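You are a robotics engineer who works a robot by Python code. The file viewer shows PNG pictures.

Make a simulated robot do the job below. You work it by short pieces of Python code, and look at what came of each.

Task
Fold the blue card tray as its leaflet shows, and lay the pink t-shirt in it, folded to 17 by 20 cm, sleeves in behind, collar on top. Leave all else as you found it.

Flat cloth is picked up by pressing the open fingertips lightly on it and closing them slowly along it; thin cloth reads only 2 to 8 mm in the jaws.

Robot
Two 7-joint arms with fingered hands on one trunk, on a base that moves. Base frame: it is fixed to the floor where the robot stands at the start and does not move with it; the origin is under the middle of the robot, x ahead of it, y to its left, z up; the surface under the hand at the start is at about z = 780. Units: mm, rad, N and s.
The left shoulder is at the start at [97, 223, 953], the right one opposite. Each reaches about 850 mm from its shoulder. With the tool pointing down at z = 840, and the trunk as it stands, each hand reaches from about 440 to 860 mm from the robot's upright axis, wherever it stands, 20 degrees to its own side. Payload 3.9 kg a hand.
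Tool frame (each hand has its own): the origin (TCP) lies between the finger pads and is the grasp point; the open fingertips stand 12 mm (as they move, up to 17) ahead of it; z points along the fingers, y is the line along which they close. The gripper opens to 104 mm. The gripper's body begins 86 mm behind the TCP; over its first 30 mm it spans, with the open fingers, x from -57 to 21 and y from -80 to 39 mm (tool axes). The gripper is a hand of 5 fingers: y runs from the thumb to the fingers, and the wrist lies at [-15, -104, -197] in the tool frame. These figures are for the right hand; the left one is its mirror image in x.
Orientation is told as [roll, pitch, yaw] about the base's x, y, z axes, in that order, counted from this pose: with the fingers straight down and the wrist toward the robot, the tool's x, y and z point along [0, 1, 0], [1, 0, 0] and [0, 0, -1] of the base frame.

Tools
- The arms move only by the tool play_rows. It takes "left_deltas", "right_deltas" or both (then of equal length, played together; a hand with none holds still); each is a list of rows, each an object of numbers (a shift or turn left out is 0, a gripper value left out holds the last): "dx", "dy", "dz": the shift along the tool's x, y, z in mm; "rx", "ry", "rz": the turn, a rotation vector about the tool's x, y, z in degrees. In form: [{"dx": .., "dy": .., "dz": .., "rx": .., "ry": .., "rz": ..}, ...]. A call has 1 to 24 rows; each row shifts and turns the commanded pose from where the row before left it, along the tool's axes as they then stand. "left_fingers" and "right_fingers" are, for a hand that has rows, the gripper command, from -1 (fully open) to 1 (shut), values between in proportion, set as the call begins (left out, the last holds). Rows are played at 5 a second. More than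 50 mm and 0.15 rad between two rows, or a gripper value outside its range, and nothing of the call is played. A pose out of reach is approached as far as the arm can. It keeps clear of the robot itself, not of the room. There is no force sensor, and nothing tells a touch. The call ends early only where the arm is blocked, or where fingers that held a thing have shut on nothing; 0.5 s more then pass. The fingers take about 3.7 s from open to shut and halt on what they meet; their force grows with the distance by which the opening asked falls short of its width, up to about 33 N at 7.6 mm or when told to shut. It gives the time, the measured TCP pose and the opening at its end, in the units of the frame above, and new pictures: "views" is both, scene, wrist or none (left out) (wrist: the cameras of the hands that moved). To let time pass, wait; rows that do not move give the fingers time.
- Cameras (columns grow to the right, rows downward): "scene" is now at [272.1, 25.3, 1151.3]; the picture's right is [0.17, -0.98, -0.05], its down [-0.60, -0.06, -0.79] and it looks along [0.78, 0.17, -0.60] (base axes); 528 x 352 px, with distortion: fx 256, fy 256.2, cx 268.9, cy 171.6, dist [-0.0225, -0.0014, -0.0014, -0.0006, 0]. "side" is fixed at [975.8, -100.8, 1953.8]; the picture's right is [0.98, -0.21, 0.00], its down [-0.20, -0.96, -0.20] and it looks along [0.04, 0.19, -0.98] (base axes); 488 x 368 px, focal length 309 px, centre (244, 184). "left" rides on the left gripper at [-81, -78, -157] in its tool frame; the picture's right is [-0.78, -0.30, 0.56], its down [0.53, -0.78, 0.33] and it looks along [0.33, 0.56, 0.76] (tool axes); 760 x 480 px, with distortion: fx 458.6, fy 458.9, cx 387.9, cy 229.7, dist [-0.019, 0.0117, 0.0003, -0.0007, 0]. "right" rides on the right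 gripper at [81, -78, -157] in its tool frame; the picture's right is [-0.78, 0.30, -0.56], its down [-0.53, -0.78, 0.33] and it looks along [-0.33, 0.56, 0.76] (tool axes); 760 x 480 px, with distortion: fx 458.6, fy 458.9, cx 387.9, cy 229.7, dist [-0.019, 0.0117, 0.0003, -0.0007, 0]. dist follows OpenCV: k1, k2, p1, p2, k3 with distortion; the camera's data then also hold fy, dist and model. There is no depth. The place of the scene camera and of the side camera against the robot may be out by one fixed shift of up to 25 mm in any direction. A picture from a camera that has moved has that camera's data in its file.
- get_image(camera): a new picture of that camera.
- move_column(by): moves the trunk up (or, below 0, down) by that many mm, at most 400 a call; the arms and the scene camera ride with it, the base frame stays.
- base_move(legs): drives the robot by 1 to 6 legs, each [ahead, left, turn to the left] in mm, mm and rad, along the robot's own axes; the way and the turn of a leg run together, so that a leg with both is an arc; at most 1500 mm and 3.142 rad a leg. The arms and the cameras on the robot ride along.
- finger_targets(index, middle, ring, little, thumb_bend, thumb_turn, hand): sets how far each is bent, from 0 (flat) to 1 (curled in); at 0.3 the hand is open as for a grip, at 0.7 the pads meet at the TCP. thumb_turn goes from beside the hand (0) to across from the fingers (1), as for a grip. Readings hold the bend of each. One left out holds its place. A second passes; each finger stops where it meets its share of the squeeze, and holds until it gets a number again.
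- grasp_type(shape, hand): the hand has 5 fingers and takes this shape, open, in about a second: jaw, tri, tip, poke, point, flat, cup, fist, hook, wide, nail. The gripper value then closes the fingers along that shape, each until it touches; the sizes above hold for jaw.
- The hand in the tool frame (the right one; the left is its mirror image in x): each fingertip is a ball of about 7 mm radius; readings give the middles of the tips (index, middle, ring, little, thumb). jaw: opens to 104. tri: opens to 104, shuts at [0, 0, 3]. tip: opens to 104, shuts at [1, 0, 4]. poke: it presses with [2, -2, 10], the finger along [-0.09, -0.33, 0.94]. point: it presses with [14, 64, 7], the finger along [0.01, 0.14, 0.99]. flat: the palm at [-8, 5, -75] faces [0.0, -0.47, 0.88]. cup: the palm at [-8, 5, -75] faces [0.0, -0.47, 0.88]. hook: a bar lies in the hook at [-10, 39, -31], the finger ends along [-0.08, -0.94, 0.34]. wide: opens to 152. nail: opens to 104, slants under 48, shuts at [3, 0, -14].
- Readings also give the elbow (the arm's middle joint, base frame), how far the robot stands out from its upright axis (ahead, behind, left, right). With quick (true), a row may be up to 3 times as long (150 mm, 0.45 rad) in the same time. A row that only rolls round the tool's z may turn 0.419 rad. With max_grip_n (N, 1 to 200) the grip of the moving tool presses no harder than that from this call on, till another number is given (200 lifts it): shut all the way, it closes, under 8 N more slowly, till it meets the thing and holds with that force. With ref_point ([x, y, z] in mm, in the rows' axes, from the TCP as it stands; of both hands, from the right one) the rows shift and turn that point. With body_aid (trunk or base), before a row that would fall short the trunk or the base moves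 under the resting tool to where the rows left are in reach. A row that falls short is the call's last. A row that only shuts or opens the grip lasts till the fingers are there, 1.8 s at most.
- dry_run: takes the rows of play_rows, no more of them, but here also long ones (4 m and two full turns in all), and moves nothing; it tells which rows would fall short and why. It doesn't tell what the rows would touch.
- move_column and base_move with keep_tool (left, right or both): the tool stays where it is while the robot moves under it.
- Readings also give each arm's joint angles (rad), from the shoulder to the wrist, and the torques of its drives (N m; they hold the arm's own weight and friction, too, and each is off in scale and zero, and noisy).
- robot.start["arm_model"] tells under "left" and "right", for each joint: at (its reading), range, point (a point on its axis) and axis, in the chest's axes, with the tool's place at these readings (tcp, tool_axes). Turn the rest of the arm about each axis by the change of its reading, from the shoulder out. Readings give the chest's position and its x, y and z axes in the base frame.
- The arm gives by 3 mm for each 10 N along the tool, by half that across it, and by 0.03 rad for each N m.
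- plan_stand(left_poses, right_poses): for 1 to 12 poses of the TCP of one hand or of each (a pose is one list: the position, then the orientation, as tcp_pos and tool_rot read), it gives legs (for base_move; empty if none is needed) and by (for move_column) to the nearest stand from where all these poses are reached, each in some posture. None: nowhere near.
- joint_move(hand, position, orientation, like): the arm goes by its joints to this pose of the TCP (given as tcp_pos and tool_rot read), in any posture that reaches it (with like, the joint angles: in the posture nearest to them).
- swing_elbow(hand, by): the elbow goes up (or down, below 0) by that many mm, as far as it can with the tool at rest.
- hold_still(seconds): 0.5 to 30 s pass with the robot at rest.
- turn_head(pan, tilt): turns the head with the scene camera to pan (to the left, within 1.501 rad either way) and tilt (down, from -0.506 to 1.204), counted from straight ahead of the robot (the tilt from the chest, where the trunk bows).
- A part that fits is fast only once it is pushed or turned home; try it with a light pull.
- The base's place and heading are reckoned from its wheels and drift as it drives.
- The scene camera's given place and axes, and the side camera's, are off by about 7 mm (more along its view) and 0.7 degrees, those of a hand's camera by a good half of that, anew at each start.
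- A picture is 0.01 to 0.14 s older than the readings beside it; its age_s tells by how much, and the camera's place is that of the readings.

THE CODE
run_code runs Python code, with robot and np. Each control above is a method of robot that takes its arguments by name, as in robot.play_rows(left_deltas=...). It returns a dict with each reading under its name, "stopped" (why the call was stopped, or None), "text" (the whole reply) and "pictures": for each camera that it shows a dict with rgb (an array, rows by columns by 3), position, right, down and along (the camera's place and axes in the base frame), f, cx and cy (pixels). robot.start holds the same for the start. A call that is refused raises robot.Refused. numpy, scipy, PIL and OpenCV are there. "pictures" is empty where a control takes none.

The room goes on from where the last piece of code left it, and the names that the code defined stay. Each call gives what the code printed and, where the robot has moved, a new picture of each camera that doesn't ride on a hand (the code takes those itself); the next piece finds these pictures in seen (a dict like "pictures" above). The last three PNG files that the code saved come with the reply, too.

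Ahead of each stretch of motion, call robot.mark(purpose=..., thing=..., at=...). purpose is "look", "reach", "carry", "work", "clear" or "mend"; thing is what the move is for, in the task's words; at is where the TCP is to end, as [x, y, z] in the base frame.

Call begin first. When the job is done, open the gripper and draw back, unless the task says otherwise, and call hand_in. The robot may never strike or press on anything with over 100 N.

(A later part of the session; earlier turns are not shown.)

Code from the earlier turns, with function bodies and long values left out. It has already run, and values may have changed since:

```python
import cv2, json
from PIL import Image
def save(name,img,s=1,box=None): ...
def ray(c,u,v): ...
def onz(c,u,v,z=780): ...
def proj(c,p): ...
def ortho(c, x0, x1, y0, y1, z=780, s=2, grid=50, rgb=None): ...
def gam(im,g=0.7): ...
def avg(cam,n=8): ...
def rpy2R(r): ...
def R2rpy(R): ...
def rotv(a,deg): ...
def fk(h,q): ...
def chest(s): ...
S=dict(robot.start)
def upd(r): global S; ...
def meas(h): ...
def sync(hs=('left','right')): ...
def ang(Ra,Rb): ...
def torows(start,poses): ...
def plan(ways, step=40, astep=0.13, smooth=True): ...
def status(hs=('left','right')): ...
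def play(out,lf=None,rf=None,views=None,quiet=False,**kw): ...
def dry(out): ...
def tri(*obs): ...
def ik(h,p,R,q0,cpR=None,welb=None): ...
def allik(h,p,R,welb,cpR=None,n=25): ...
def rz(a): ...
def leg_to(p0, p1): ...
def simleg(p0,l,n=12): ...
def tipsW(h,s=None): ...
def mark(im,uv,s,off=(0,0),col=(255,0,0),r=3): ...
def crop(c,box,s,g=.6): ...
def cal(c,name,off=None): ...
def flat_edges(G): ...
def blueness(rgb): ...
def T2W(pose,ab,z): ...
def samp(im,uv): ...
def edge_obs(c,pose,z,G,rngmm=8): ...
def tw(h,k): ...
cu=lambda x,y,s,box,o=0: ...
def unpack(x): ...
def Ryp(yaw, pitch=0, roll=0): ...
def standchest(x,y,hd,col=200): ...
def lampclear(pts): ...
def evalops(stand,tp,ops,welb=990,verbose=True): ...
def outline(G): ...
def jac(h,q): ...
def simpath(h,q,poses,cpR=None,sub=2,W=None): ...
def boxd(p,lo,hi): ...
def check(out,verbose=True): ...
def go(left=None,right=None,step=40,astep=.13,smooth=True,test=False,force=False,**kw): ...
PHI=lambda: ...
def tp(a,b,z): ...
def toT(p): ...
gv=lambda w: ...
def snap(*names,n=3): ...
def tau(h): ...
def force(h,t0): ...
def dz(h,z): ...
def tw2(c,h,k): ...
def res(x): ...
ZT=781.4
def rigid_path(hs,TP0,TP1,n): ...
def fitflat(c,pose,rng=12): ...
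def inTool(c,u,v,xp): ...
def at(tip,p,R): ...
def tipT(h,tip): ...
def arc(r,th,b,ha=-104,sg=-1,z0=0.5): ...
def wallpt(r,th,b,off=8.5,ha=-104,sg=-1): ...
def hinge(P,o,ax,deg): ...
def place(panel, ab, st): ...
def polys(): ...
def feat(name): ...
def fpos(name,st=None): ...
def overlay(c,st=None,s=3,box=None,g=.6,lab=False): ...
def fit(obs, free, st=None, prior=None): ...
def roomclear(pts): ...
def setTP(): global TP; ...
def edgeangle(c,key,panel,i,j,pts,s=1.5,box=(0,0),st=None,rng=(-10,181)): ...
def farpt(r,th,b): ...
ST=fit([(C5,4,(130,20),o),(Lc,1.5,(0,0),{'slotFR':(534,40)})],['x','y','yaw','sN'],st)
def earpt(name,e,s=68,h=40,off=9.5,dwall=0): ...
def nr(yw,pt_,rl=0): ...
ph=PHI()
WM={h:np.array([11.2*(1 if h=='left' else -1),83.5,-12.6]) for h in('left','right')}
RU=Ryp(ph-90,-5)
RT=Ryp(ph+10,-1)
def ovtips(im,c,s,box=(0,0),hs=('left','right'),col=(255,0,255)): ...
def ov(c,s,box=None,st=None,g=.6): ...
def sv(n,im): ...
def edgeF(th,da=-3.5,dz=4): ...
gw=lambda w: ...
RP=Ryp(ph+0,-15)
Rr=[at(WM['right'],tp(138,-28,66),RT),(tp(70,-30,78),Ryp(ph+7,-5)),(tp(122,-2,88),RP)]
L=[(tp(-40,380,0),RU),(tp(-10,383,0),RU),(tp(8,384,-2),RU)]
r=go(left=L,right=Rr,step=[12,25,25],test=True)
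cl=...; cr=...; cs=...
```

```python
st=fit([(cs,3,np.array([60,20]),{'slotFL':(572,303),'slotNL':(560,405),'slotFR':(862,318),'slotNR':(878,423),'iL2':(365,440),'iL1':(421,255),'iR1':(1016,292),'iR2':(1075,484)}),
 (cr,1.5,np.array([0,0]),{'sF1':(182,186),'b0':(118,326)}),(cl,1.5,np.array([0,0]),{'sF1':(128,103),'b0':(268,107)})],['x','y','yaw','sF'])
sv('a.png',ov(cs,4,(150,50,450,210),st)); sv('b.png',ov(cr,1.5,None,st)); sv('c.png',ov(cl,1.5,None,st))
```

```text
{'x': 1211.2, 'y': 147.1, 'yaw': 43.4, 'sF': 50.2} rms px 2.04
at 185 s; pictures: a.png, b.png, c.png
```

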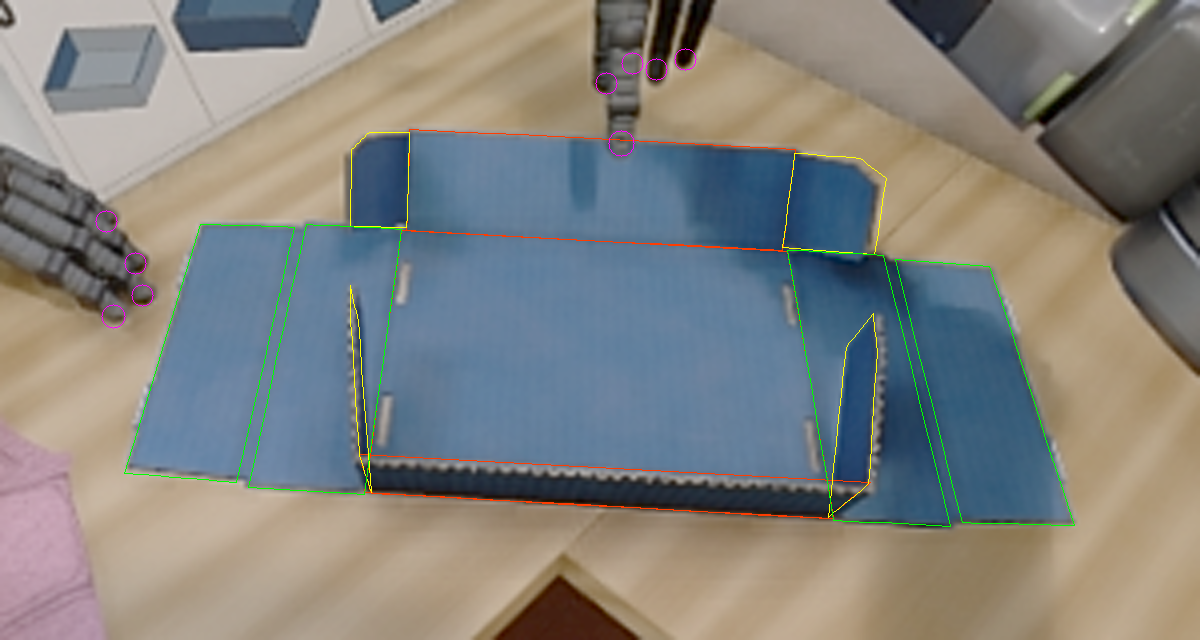

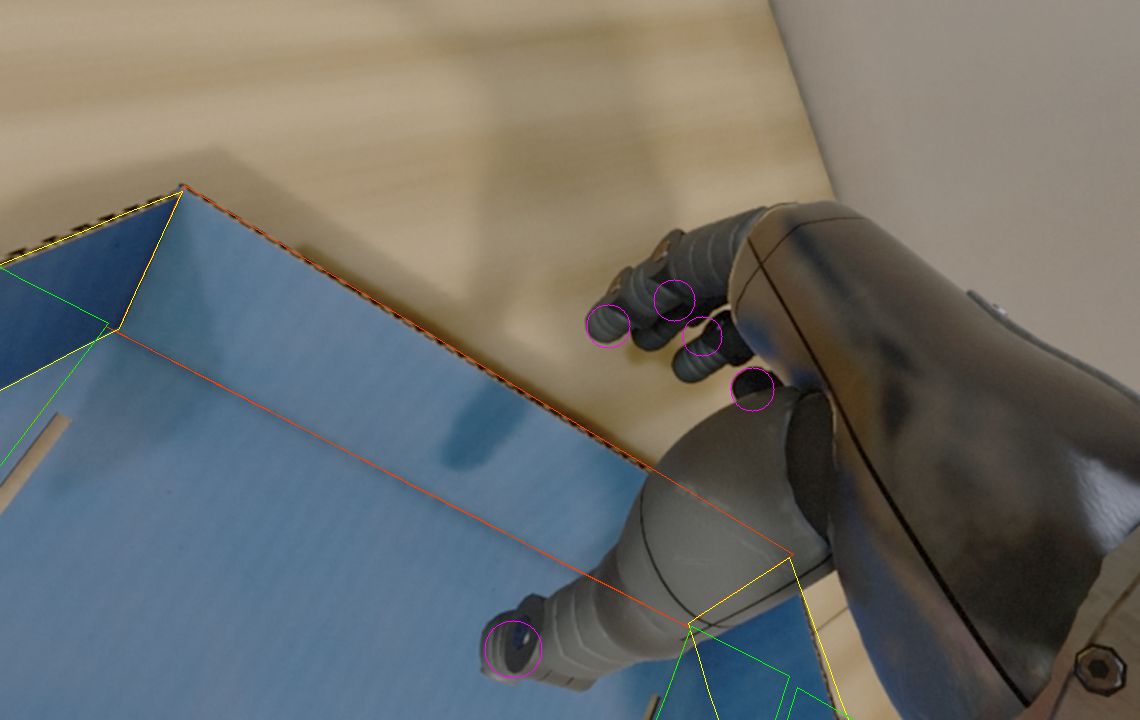

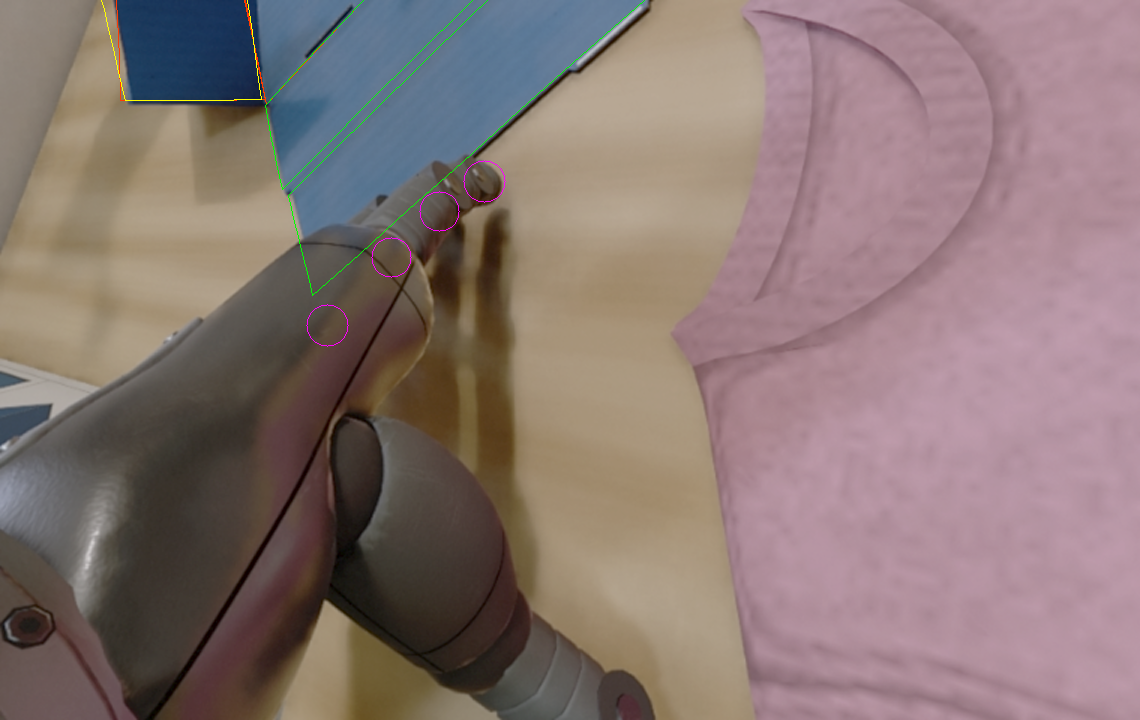

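```python
ST.update(st); setTP(); ph=PHI()
RP=Ryp(ph,-27)
Rr=[(tp(138,0,62),Ryp(ph,-24)),(tp(125.5,0,34),RP)]
r=go(right=Rr,step=[20,16],test=True)
if 'every row' in r['text']:
    robot.mark(purpose='reach',thing='blue card tray: pinch the far wall',at=[float(v) for v in Rr[-1][0]])
    go(right=Rr,step=[20,16],rf=1,max_grip_n=14)
    upd(robot.play_rows(right_deltas=[{}],right_fingers=1)); status(['right']); print(toT(tipsW('right')).round(1))
    cs,cl,cr=snap('scene','left','right')
    sv('a.png',ov(cs,4,(150,50,450,210))); sv('b.png',ov(cl,1.5)); sv('c.png',ov(cr,1.5))
```

```text
check right 4 rows; least clearance lamp 119 | limit j6 0.41 | err 0 | elbow z 1003..1017 end [1241.  -73. 1003.]
dry: every row is in reach
right fingertips at the last pose, as now bent (base frame): [[1330.0, 266.0, 790.0], [1346.0, 257.0, 787.0], [1356.0, 245.0, 792.0], [1368.0, 235.0, 807.0], [1270.0, 201.0, 836.0]]
 check right 4 rows; least clearance lamp 119 | limit j6 0.41 | err 0 | elbow z 1003..1017 end [1241.  -73. 1003.]
right tcp [1303.2  232.9  815.8] rpy [-0.2 26.9 43.1] err [ 0.9 -0.4  0.4] 0.3deg w 50.0 elbow [1241.0, -76.0, 1002.0] q [1.41, 0.29, -1.0, 0.86, 0.92, -1.59, 0.64]
right tcp [1303.6  232.7  815.6] rpy [-0.2 26.9 43.1] err [ 1.3 -0.6  0.2] 0.3deg w 27.5 elbow [1242.0, -76.0, 1002.0] q [1.41, 0.29, -1.0, 0.86, 0.92, -1.59, 0.64]
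[[138.2   4.7  23.7]
 [144.3 -11.3  21. ]
 [142.7 -28.8  25.9]
 [149.  -44.2  36. ]
 [104.1  -0.7  41.9]]
at 188 s; pictures: scene, side, a.png, b.png, c.png
```

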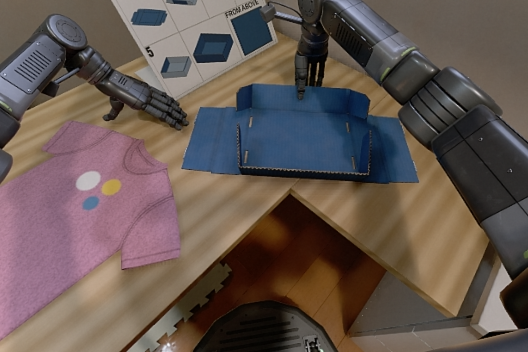

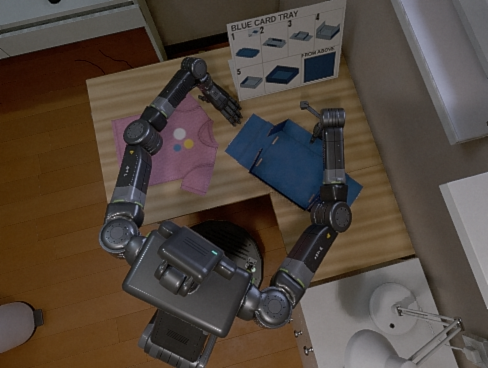

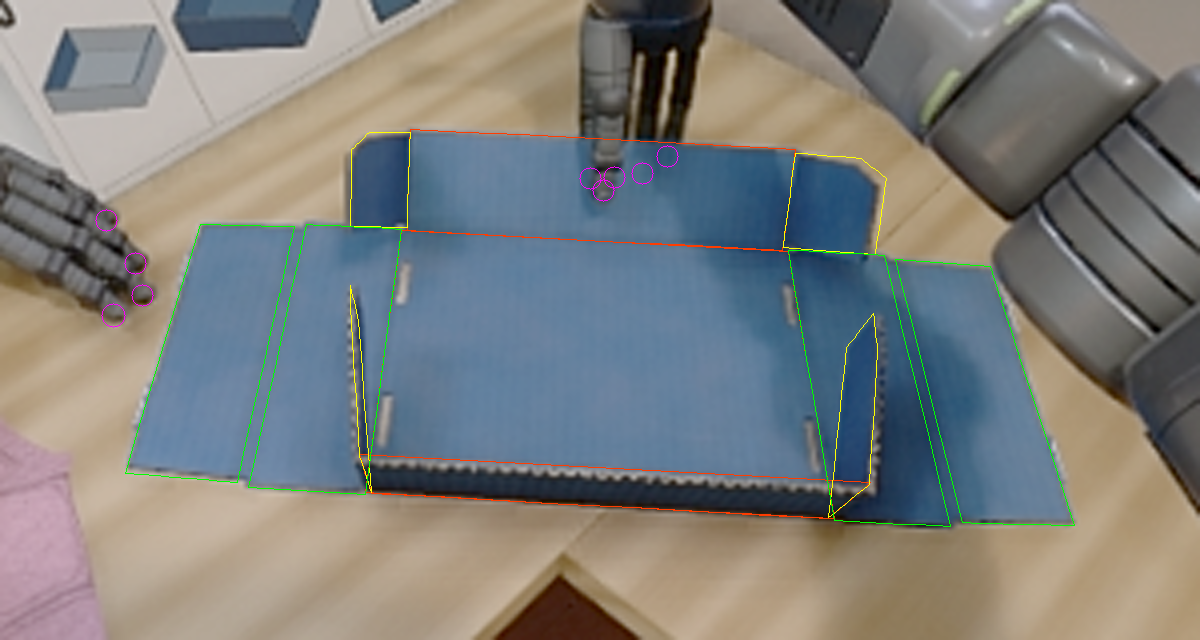

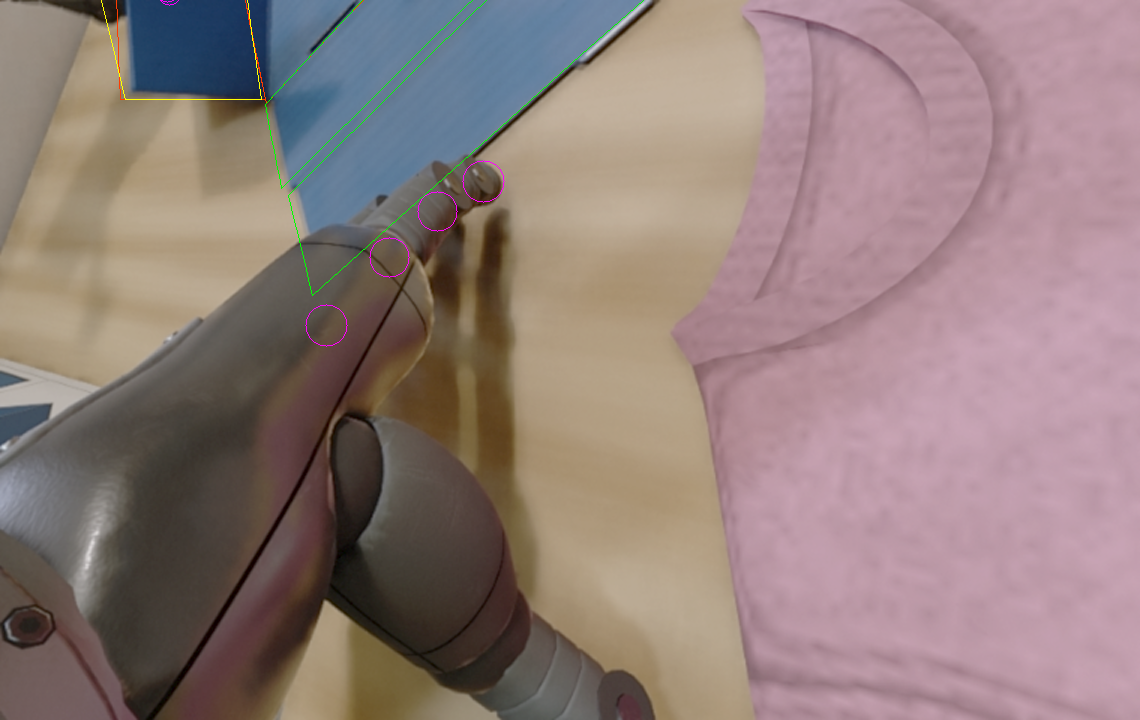

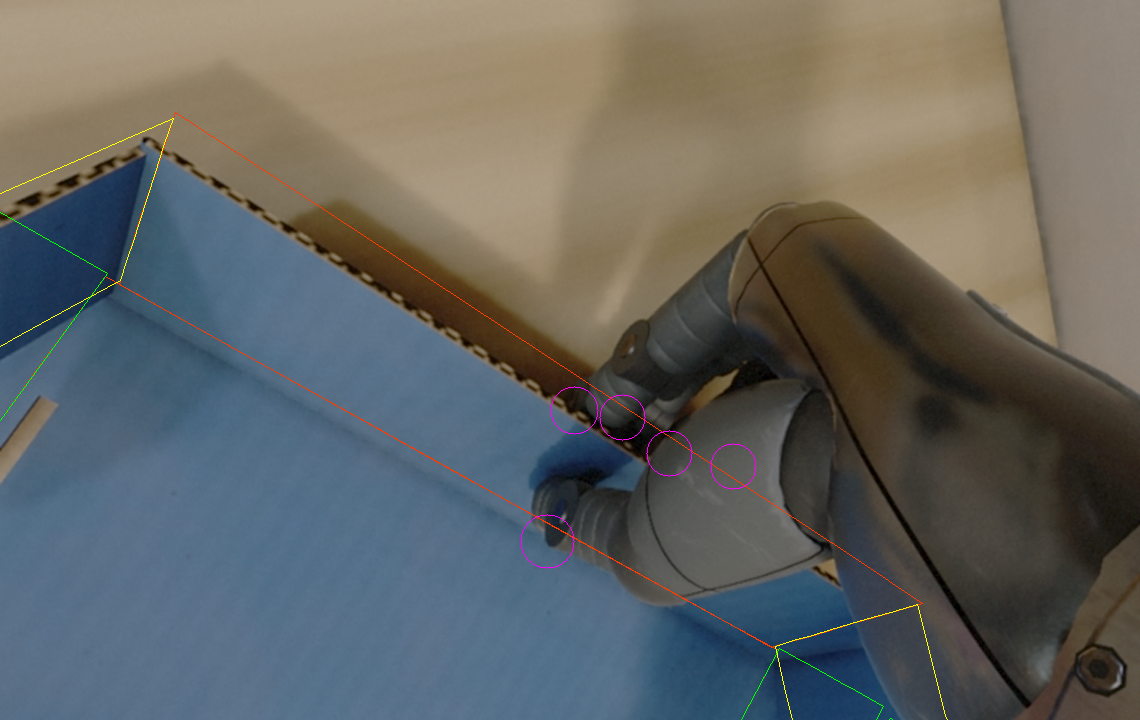

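```python
upd(robot.hold_still(seconds=0.8)); print(S['right_width'])
if S['right_width']>6: upd(robot.hold_still(seconds=0.6)); print(S['right_width'])
robot.mark(purpose='work',thing='blue card tray: lift its far side so the left flap clears the desk',at=[float(v) for v in tp(113,0,84)])
go(right=[(tp(122,0,50),Ryp(ph,-22)),(tp(112,0,84),Ryp(ph,-12))],step=13)
cs,cl,cr=snap('scene','left','right')
st=dict(ST)
sv('a.png',ov(cs,3,(60,20,450,270))); sv('b.png',ov(cl,1.5)); sv('c.png',ov(cr,1.5))
```

```text
0.0
 check right 5 rows; least clearance lamp 116 | limit j6 0.40 | err 0 | elbow z 993..998 end [1273. -119.  994.]
right tcp [1293.1  223.1  865.6] rpy [-0.2 11.9 43.2] err [ 0.6 -1.   0.2] 0.3deg w 0.0 elbow [1275.0, -123.0, 998.0] q [1.39, 0.46, -1.02, 1.34, 0.83, -1.61, 0.88]
at 190 s; pictures: scene, side, a.png, b.png, c.png
```

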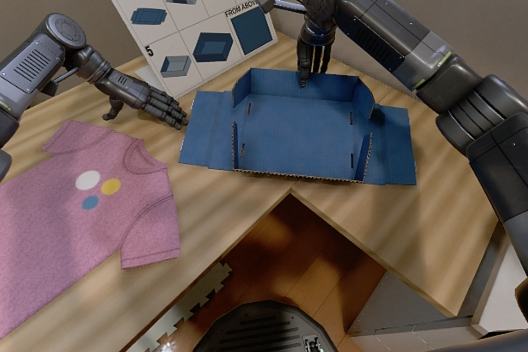

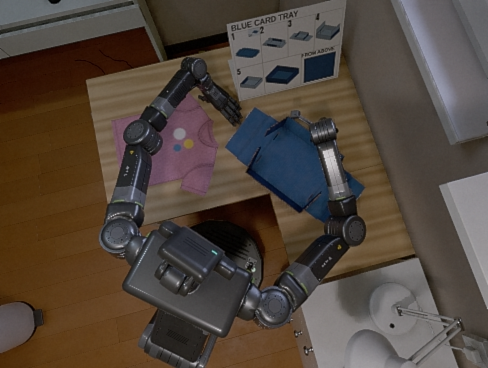

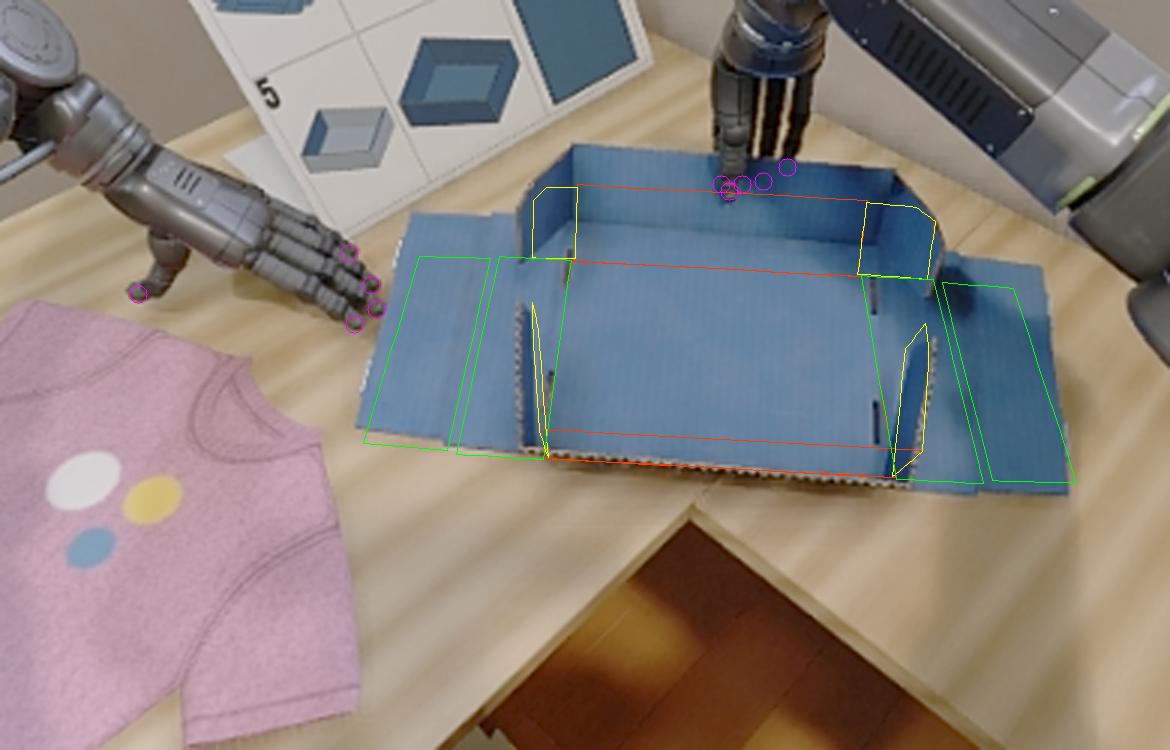

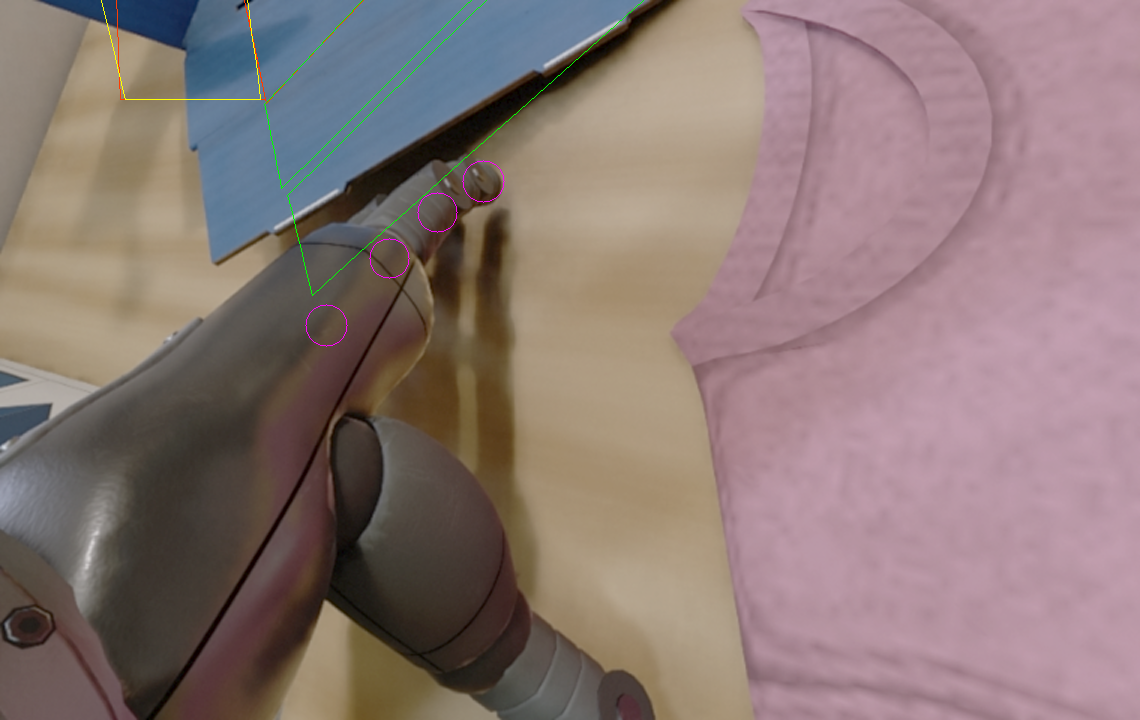

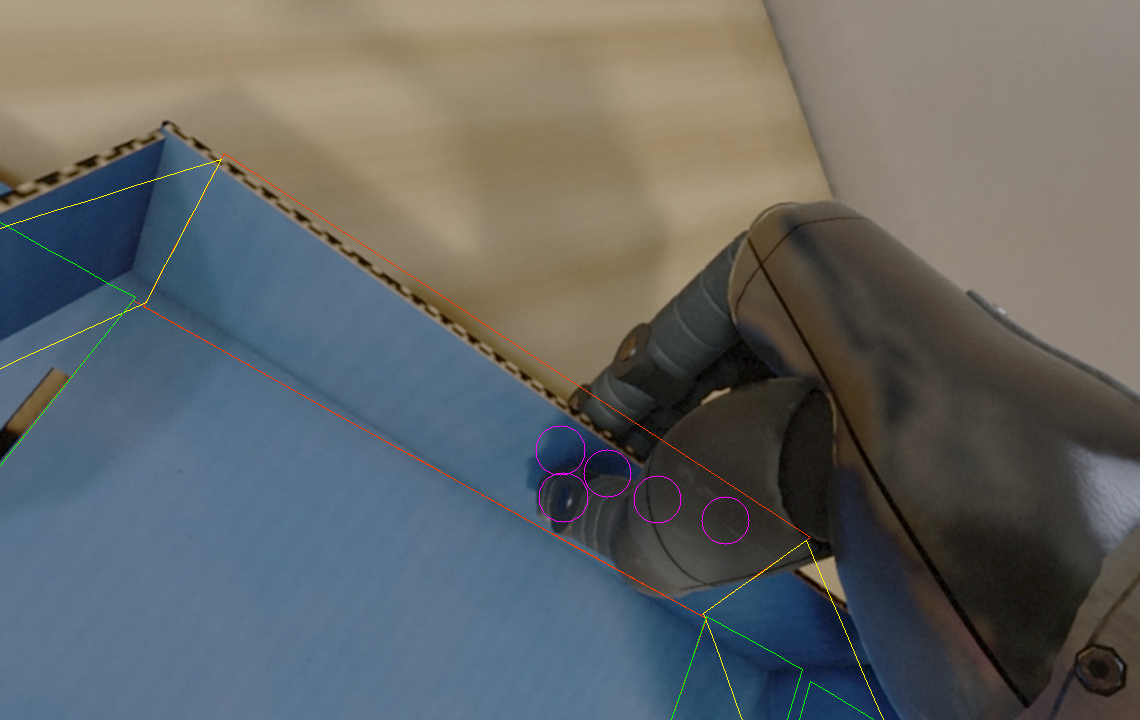

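```python
RU=Ryp(ph-90,-4)
FM=np.array([11.2,105.7,-19.6])
print(toT(tipsW('left')).round(1))
robot.mark(purpose='reach',thing='blue card tray: under the left end flap',at=[float(v) for v in at(FM,tp(22,222,16),RU)[0]])
go(left=[at(FM,tp(24,250,8.5),RU),at(FM,tp(24,233,9),RU),at(FM,tp(24,226,13),RU),at(FM,tp(24,222,17),RU)],
   right=[(None,None),(None,None),(tp(118,0,60),Ryp(ph,-16)),(tp(124,0,34),Ryp(ph,-20))],step=[16,10,9,9])
cs,cl,cr=snap('scene','left','right')
sv('a.png',ov(cs,3,(60,20,450,270))); sv('b.png',ov(cl,1.5))
```

```text
[[  3.7 287.7  14.1]
 [ 27.2 277.7   8.1]
 [ 48.3 285.6  13.8]
 [ 70.2 305.4  27.5]
 [ 19.5 466.5  19. ]]
 check left 10 rows; least clearance leaflet 83 | limit j6 0.46 | err 0 | elbow z 992..999 end [707. 281. 994.]
 check right 10 rows; least clearance lamp 115 | limit j6 0.40 | err 0 | elbow z 989..997 end [1257.  -97.  989.]
left tcp [993.6 395.3 785. ] rpy [ -0.1   4.2 -46.6] err [-0.9  0.6 -1.2] 0.2deg w 166.0 elbow [703.0, 282.0, 998.0] q [1.4, 0.44, -1.18, 0.86, 1.77, -1.49, -1.44]
right tcp [1302.1  232.2  817.5] rpy [-0.3 19.7 43.2] err [ 0.9 -0.1  2.1] 0.4deg w 0.0 elbow [1256.0, -100.0, 990.0] q [1.37, 0.37, -1.02, 1.07, 0.88, -1.55, 0.75]
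at 193 s; pictures: scene, side, a.png, b.png
```

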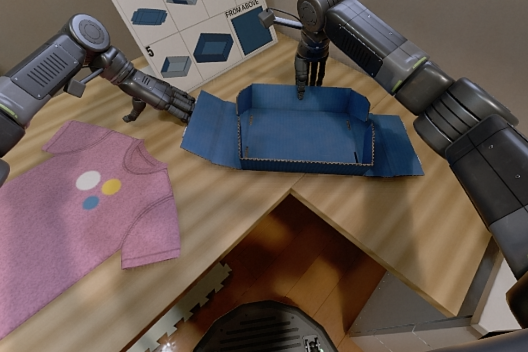

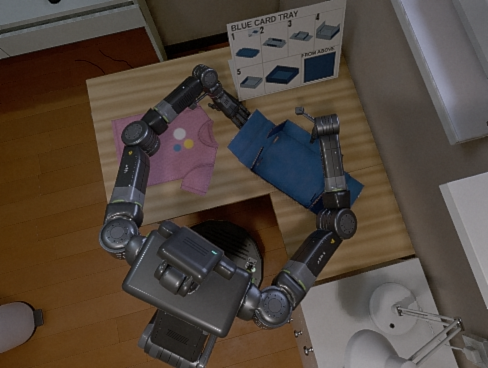

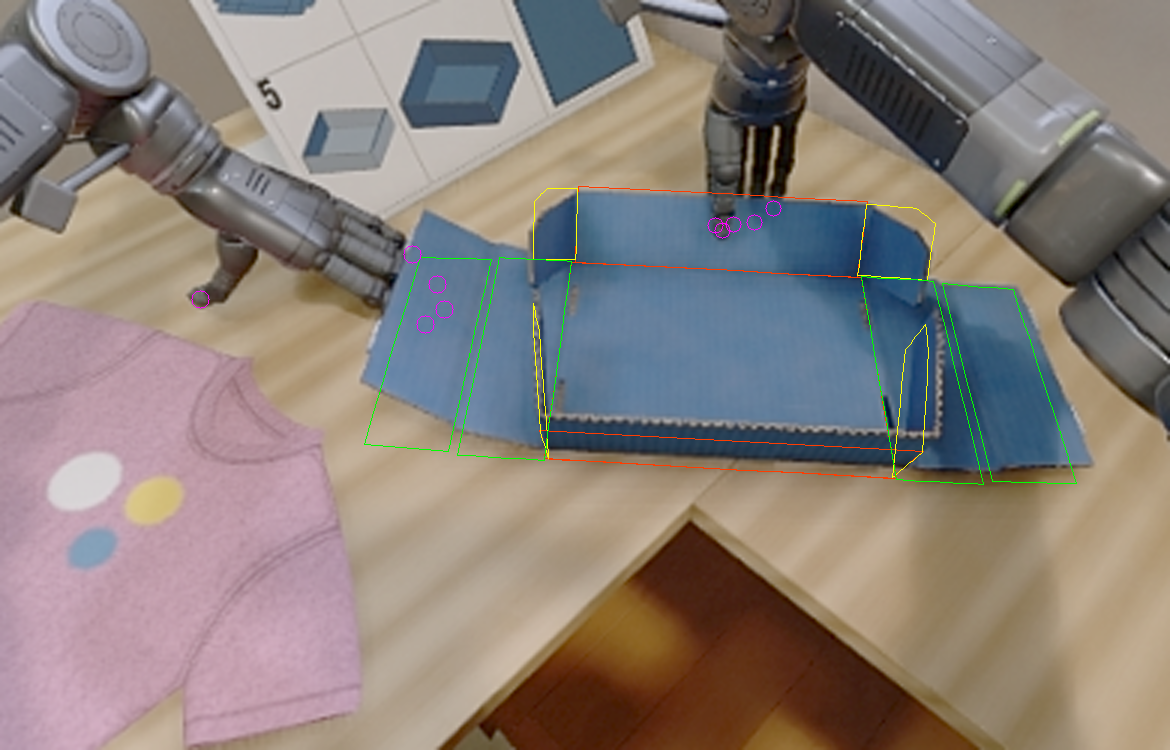

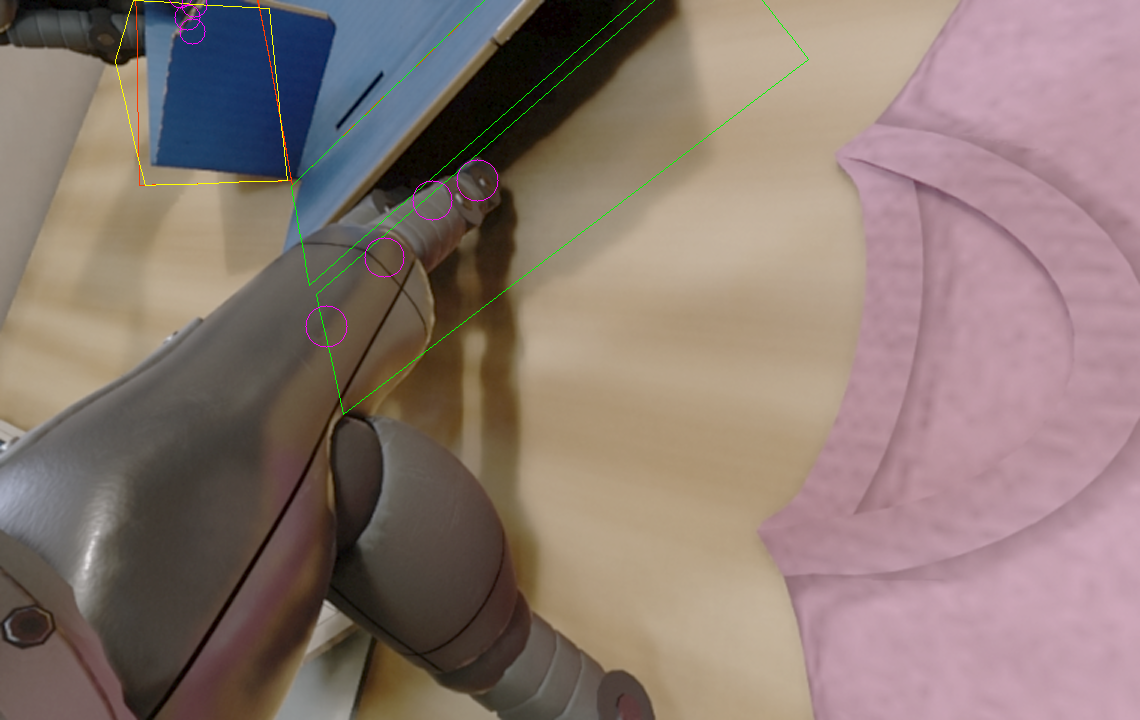

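```python
JT={'right':np.array([0,-60,2.]),'left':np.array([0,-60,2.])}
RHo=Ryp(ph,18)
robot.mark(purpose='reach',thing='blue card tray: hold the floor with the thumb and the far wall with the fingers',at=[float(v) for v in at(JT['right'],tp(42,-45,3),RHo)[0]])
upd(robot.grasp_type(shape='jaw',hand='right'))
print(S['right_fingertips'])
Rr=[(tp(116,-18,44),Ryp(ph,-3)),at(JT['right'],tp(46,-45,32),Ryp(ph,14))]
go(right=Rr,step=25,max_grip_n=200)
print(toT(tipsW('right')).round(1))
cs,cl,cr=snap('scene','left','right')
sv('a.png',ov(cs,3,(60,20,450,270))); sv('b.png',ov(cl,1.5)); sv('c.png',ov(cr,1.5))
```

```text
[[6.2, 54.3, 3.6], [-11.0, 52.2, 6.2], [-29.0, 55.6, 2.7], [-45.7, 48.3, -15.0], [0.5, -55.9, 3.5]]
 check right 6 rows; least clearance drawer 75 | limit j6 0.49 | err 0 | elbow z 951..980 end [1298. -217.  951.]
right tcp [1318.6  184.2  830.3] rpy [ -0.3 -14.   43.2] err [ 1.2 -1.5  0.4] 0.4deg w 96.5 elbow [1297.0, -219.0, 954.0] q [1.15, 0.73, -1.09, 1.8, 0.38, -1.36, 1.16]
[[161.1 -41.2  60.6]
 [161.6 -58.7  59.5]
 [160.8 -75.1  63. ]
 [153.6 -89.9  80.9]
 [ 45.1 -46.8  33.2]]
at 197 s; pictures: scene, side, a.png, b.png, c.png
```

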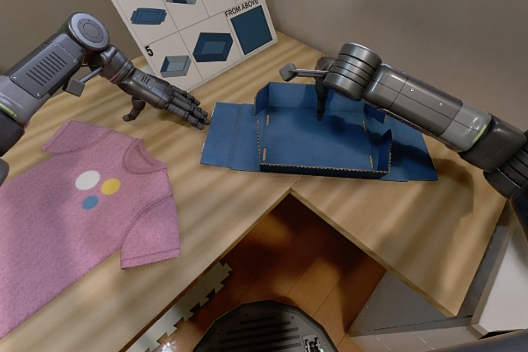

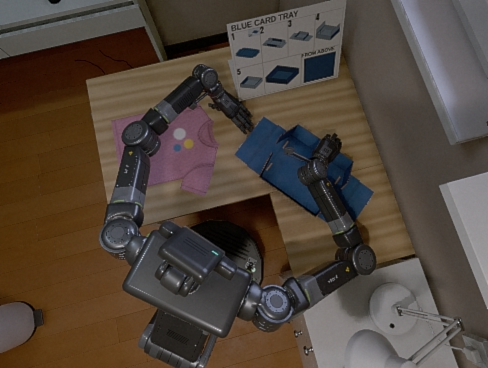

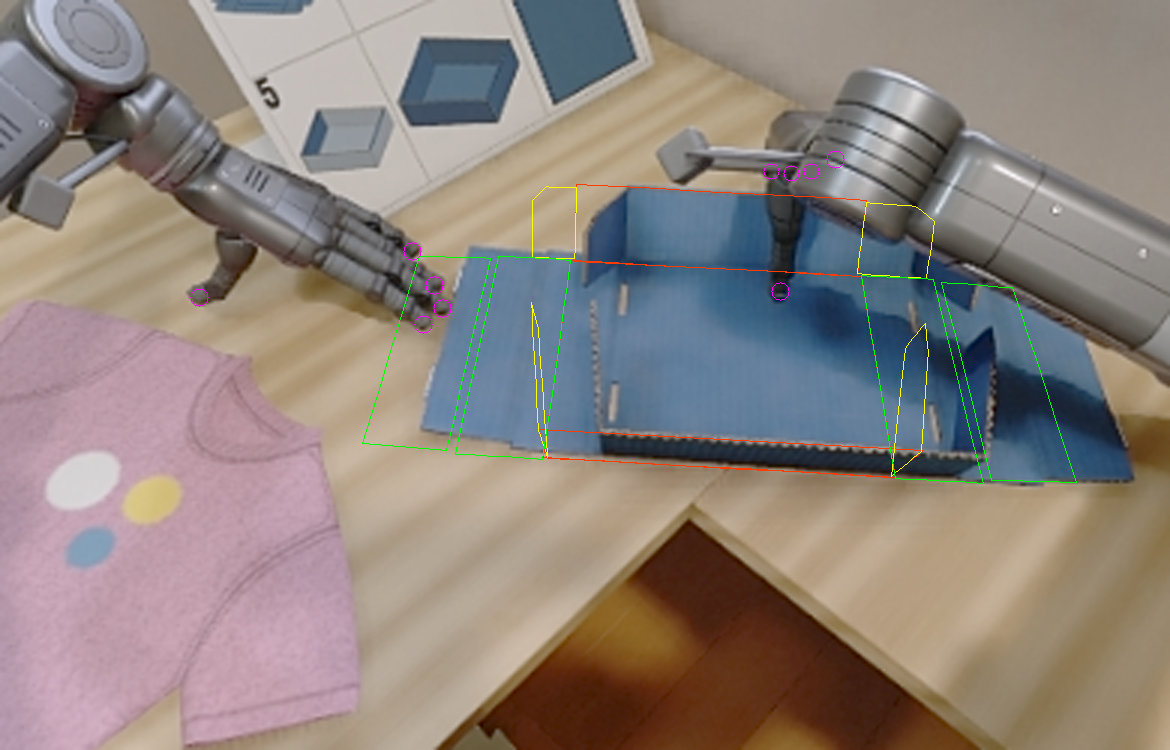

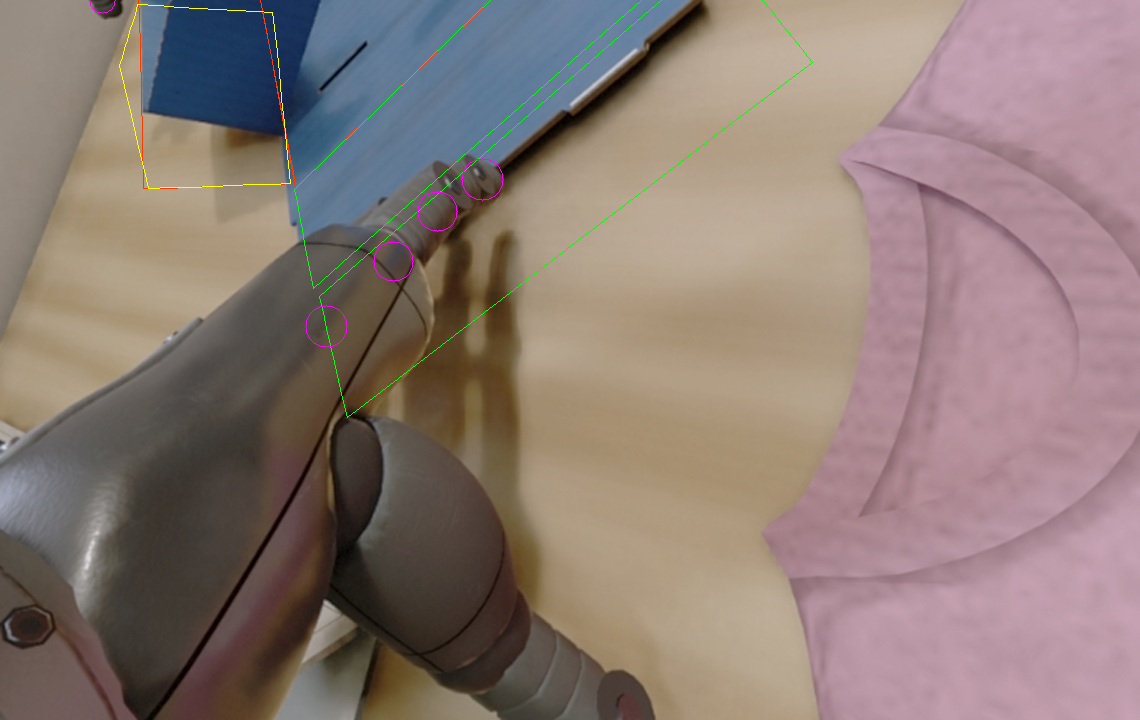

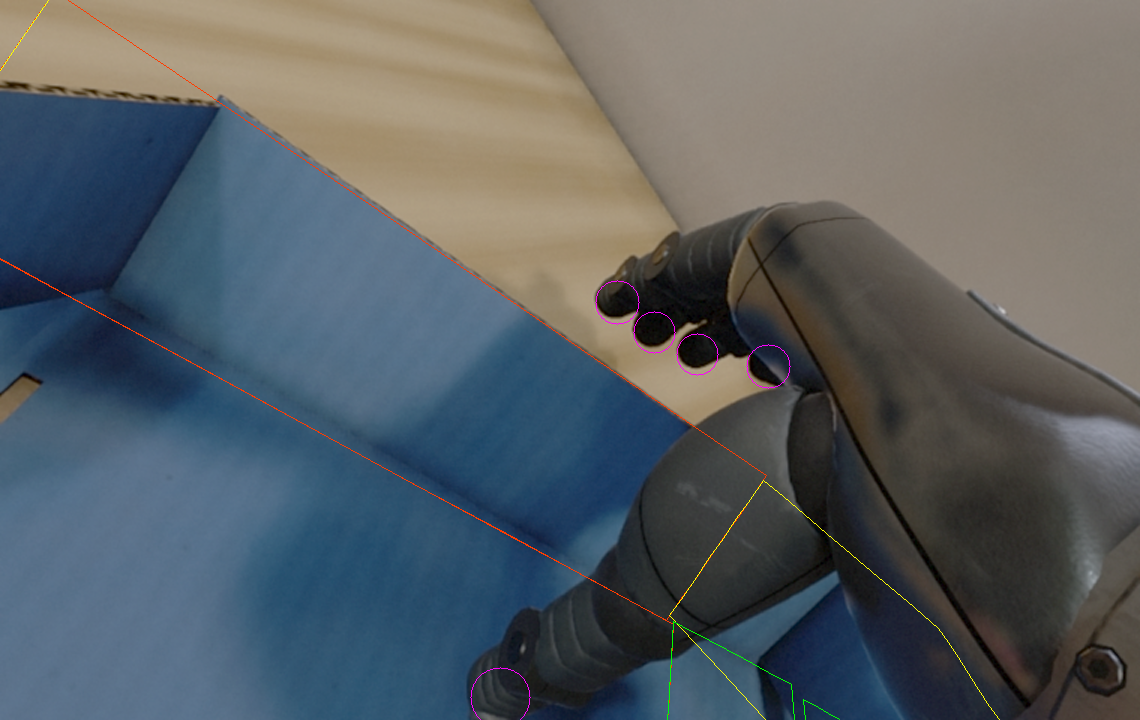

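```python
sv('a.png',crop(cs,(185,70,325,190),8)); sv('b.png',crop(cs,(325,70,450,195),8)); sv('c.png',crop(cl,(80,0,500,200),3))
```

```text
at 197 s; pictures: a.png, b.png, c.png
```

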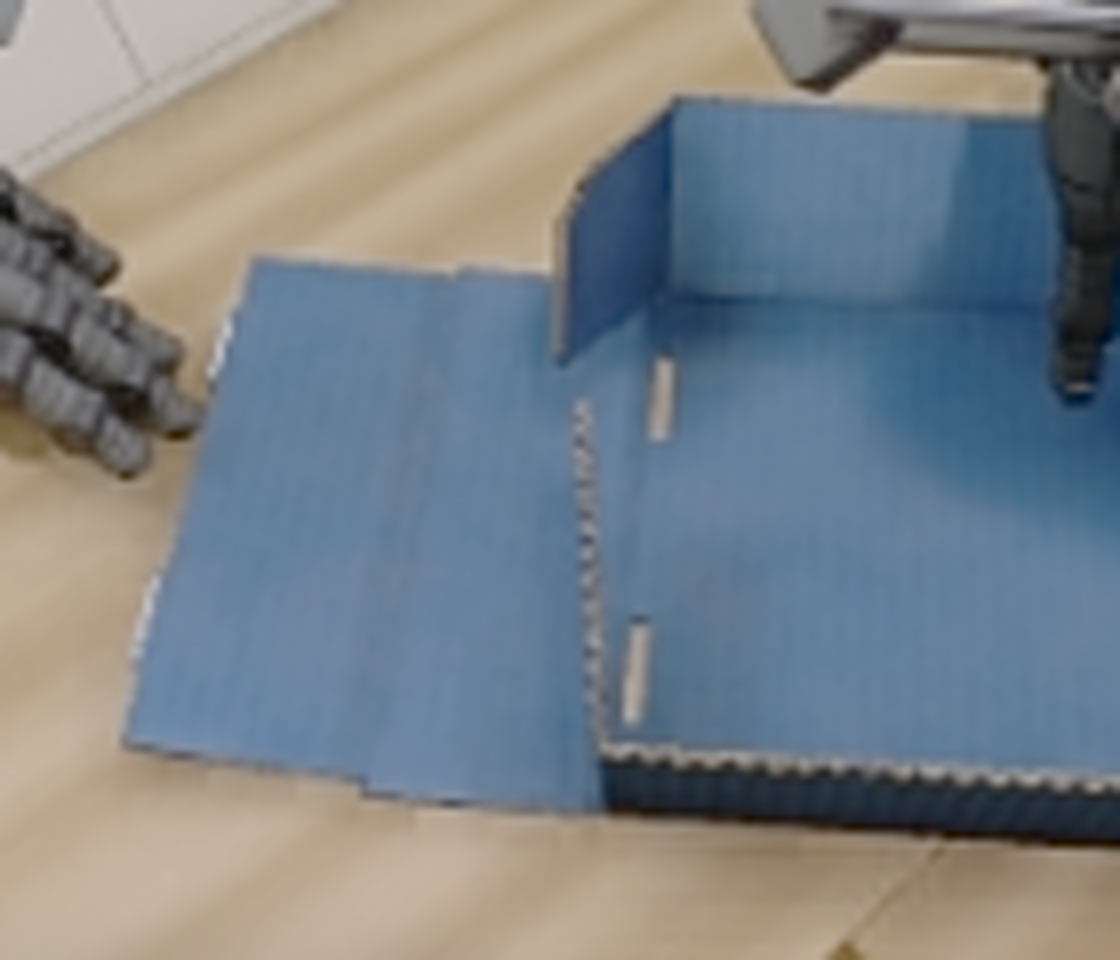

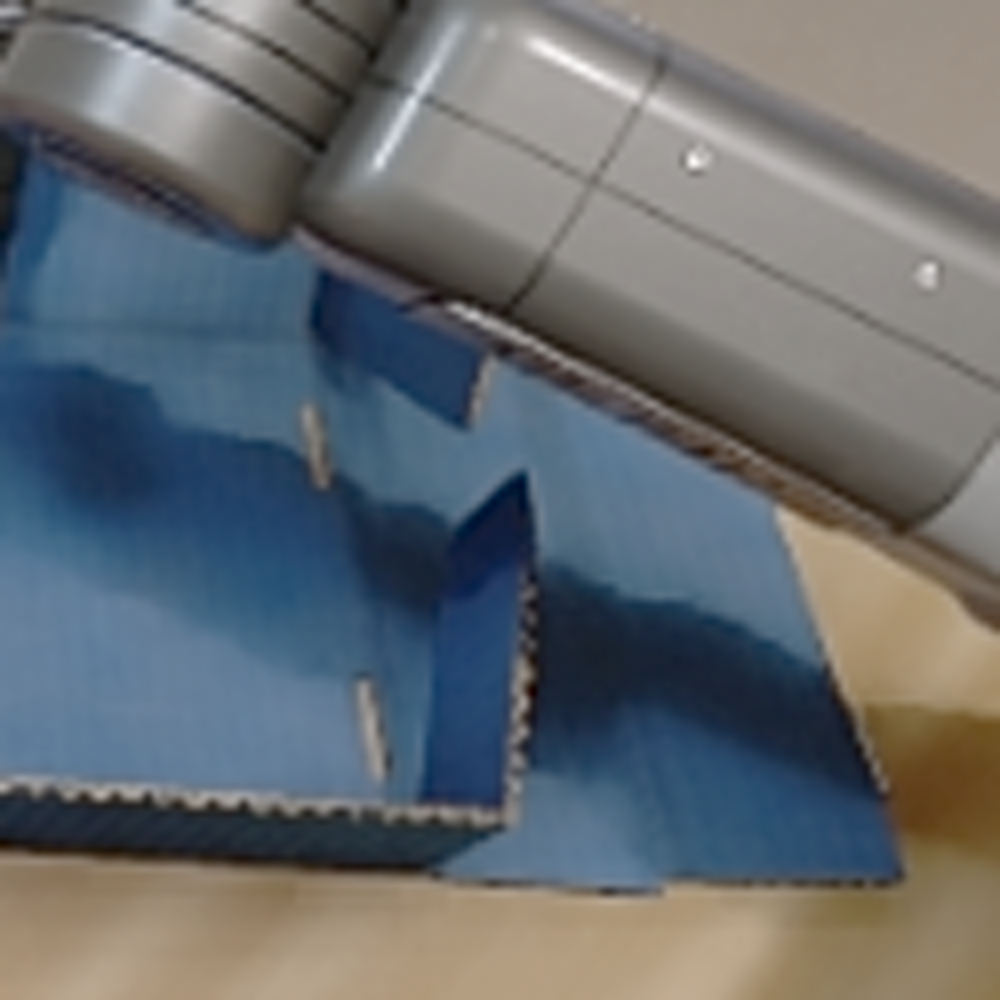

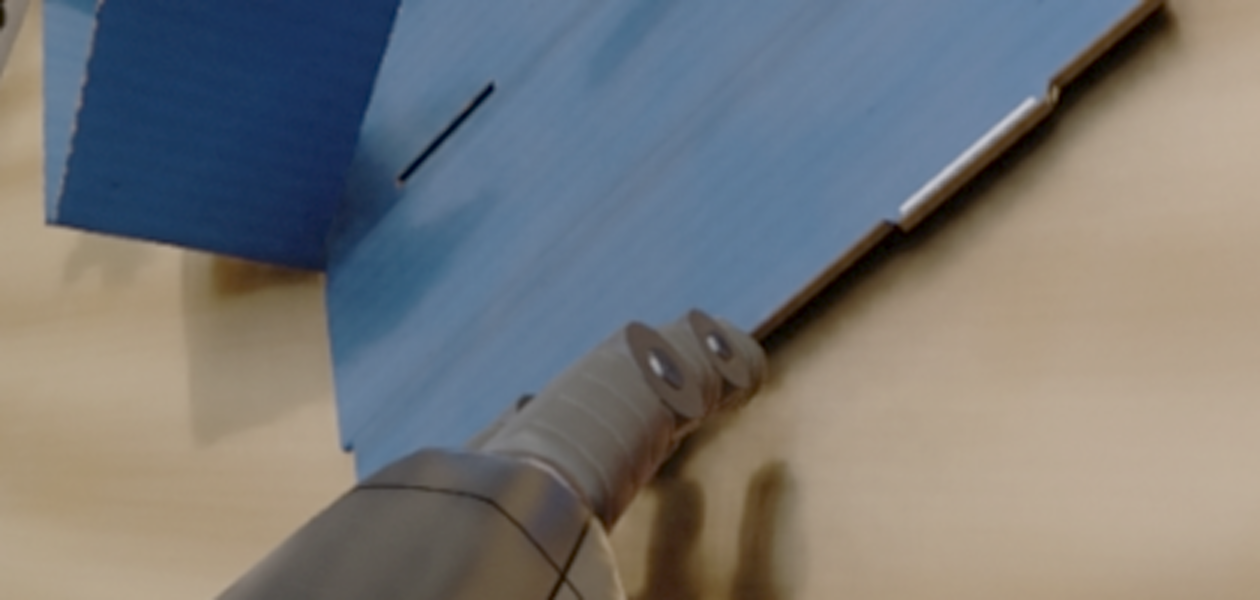

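```python
st=fit([(cs,8,np.array([185,70]),{'slotFL':(662,399),'slotNL':(636,673),'iL1':(253,260),'iL2':(126,742),'oL2':(361,793),'oL1':(459,270),'sF1':(674,100),'sN1':(601,750)}),
 (cs,8,np.array([325,70]),{'slotFR':(315,446),'slotNR':(372,730),'iR2':(903,877),'oR2':(660,889),'sN2':(514,820)}),
 (cl,3,np.array([80,0]),{'slotFL':(447,132),'b0':(327,272),'oL1':(343,447),'sF1':(48,222)}),
 (cr,1.5,np.array([0,0]),{'sF1':(221,98)})],['x','y','yaw','sF','sN','oL','tL','oR'])
print(fpos('iL1',st)[2]-ZT)
sv('a.png',ov(cs,4,(170,50,470,210),st)); sv('b.png',ov(cl,3,(80,0,500,200),st))
# near-left tab outer corners: left camera + scene camera
for u1,u2 in (((902,222),(137,660)),((1046,100),(150,578))):
    p,e=tri((cl,u1[0]/3+80-.5,u1[1]/3-.5),(cs,u2[0]/8+185-.5,u2[1]/8+70-.5)); print(p,p[2]-ZT,e)
```

```text
{'x': 1241.5, 'y': 118.2, 'yaw': 42.9, 'sF': 60.7, 'sN': 70.1, 'oL': 1.3, 'tL': 6.3, 'oR': 2.6} rms px 1.17
11.932400860089615
[1030.   277.5  782.6] 1.2136507904539258 [11.1 11.1]
[1020.8  268.4  801.4] 20.036716872582247 [12. 12.]
at 197 s; pictures: a.png, b.png
```

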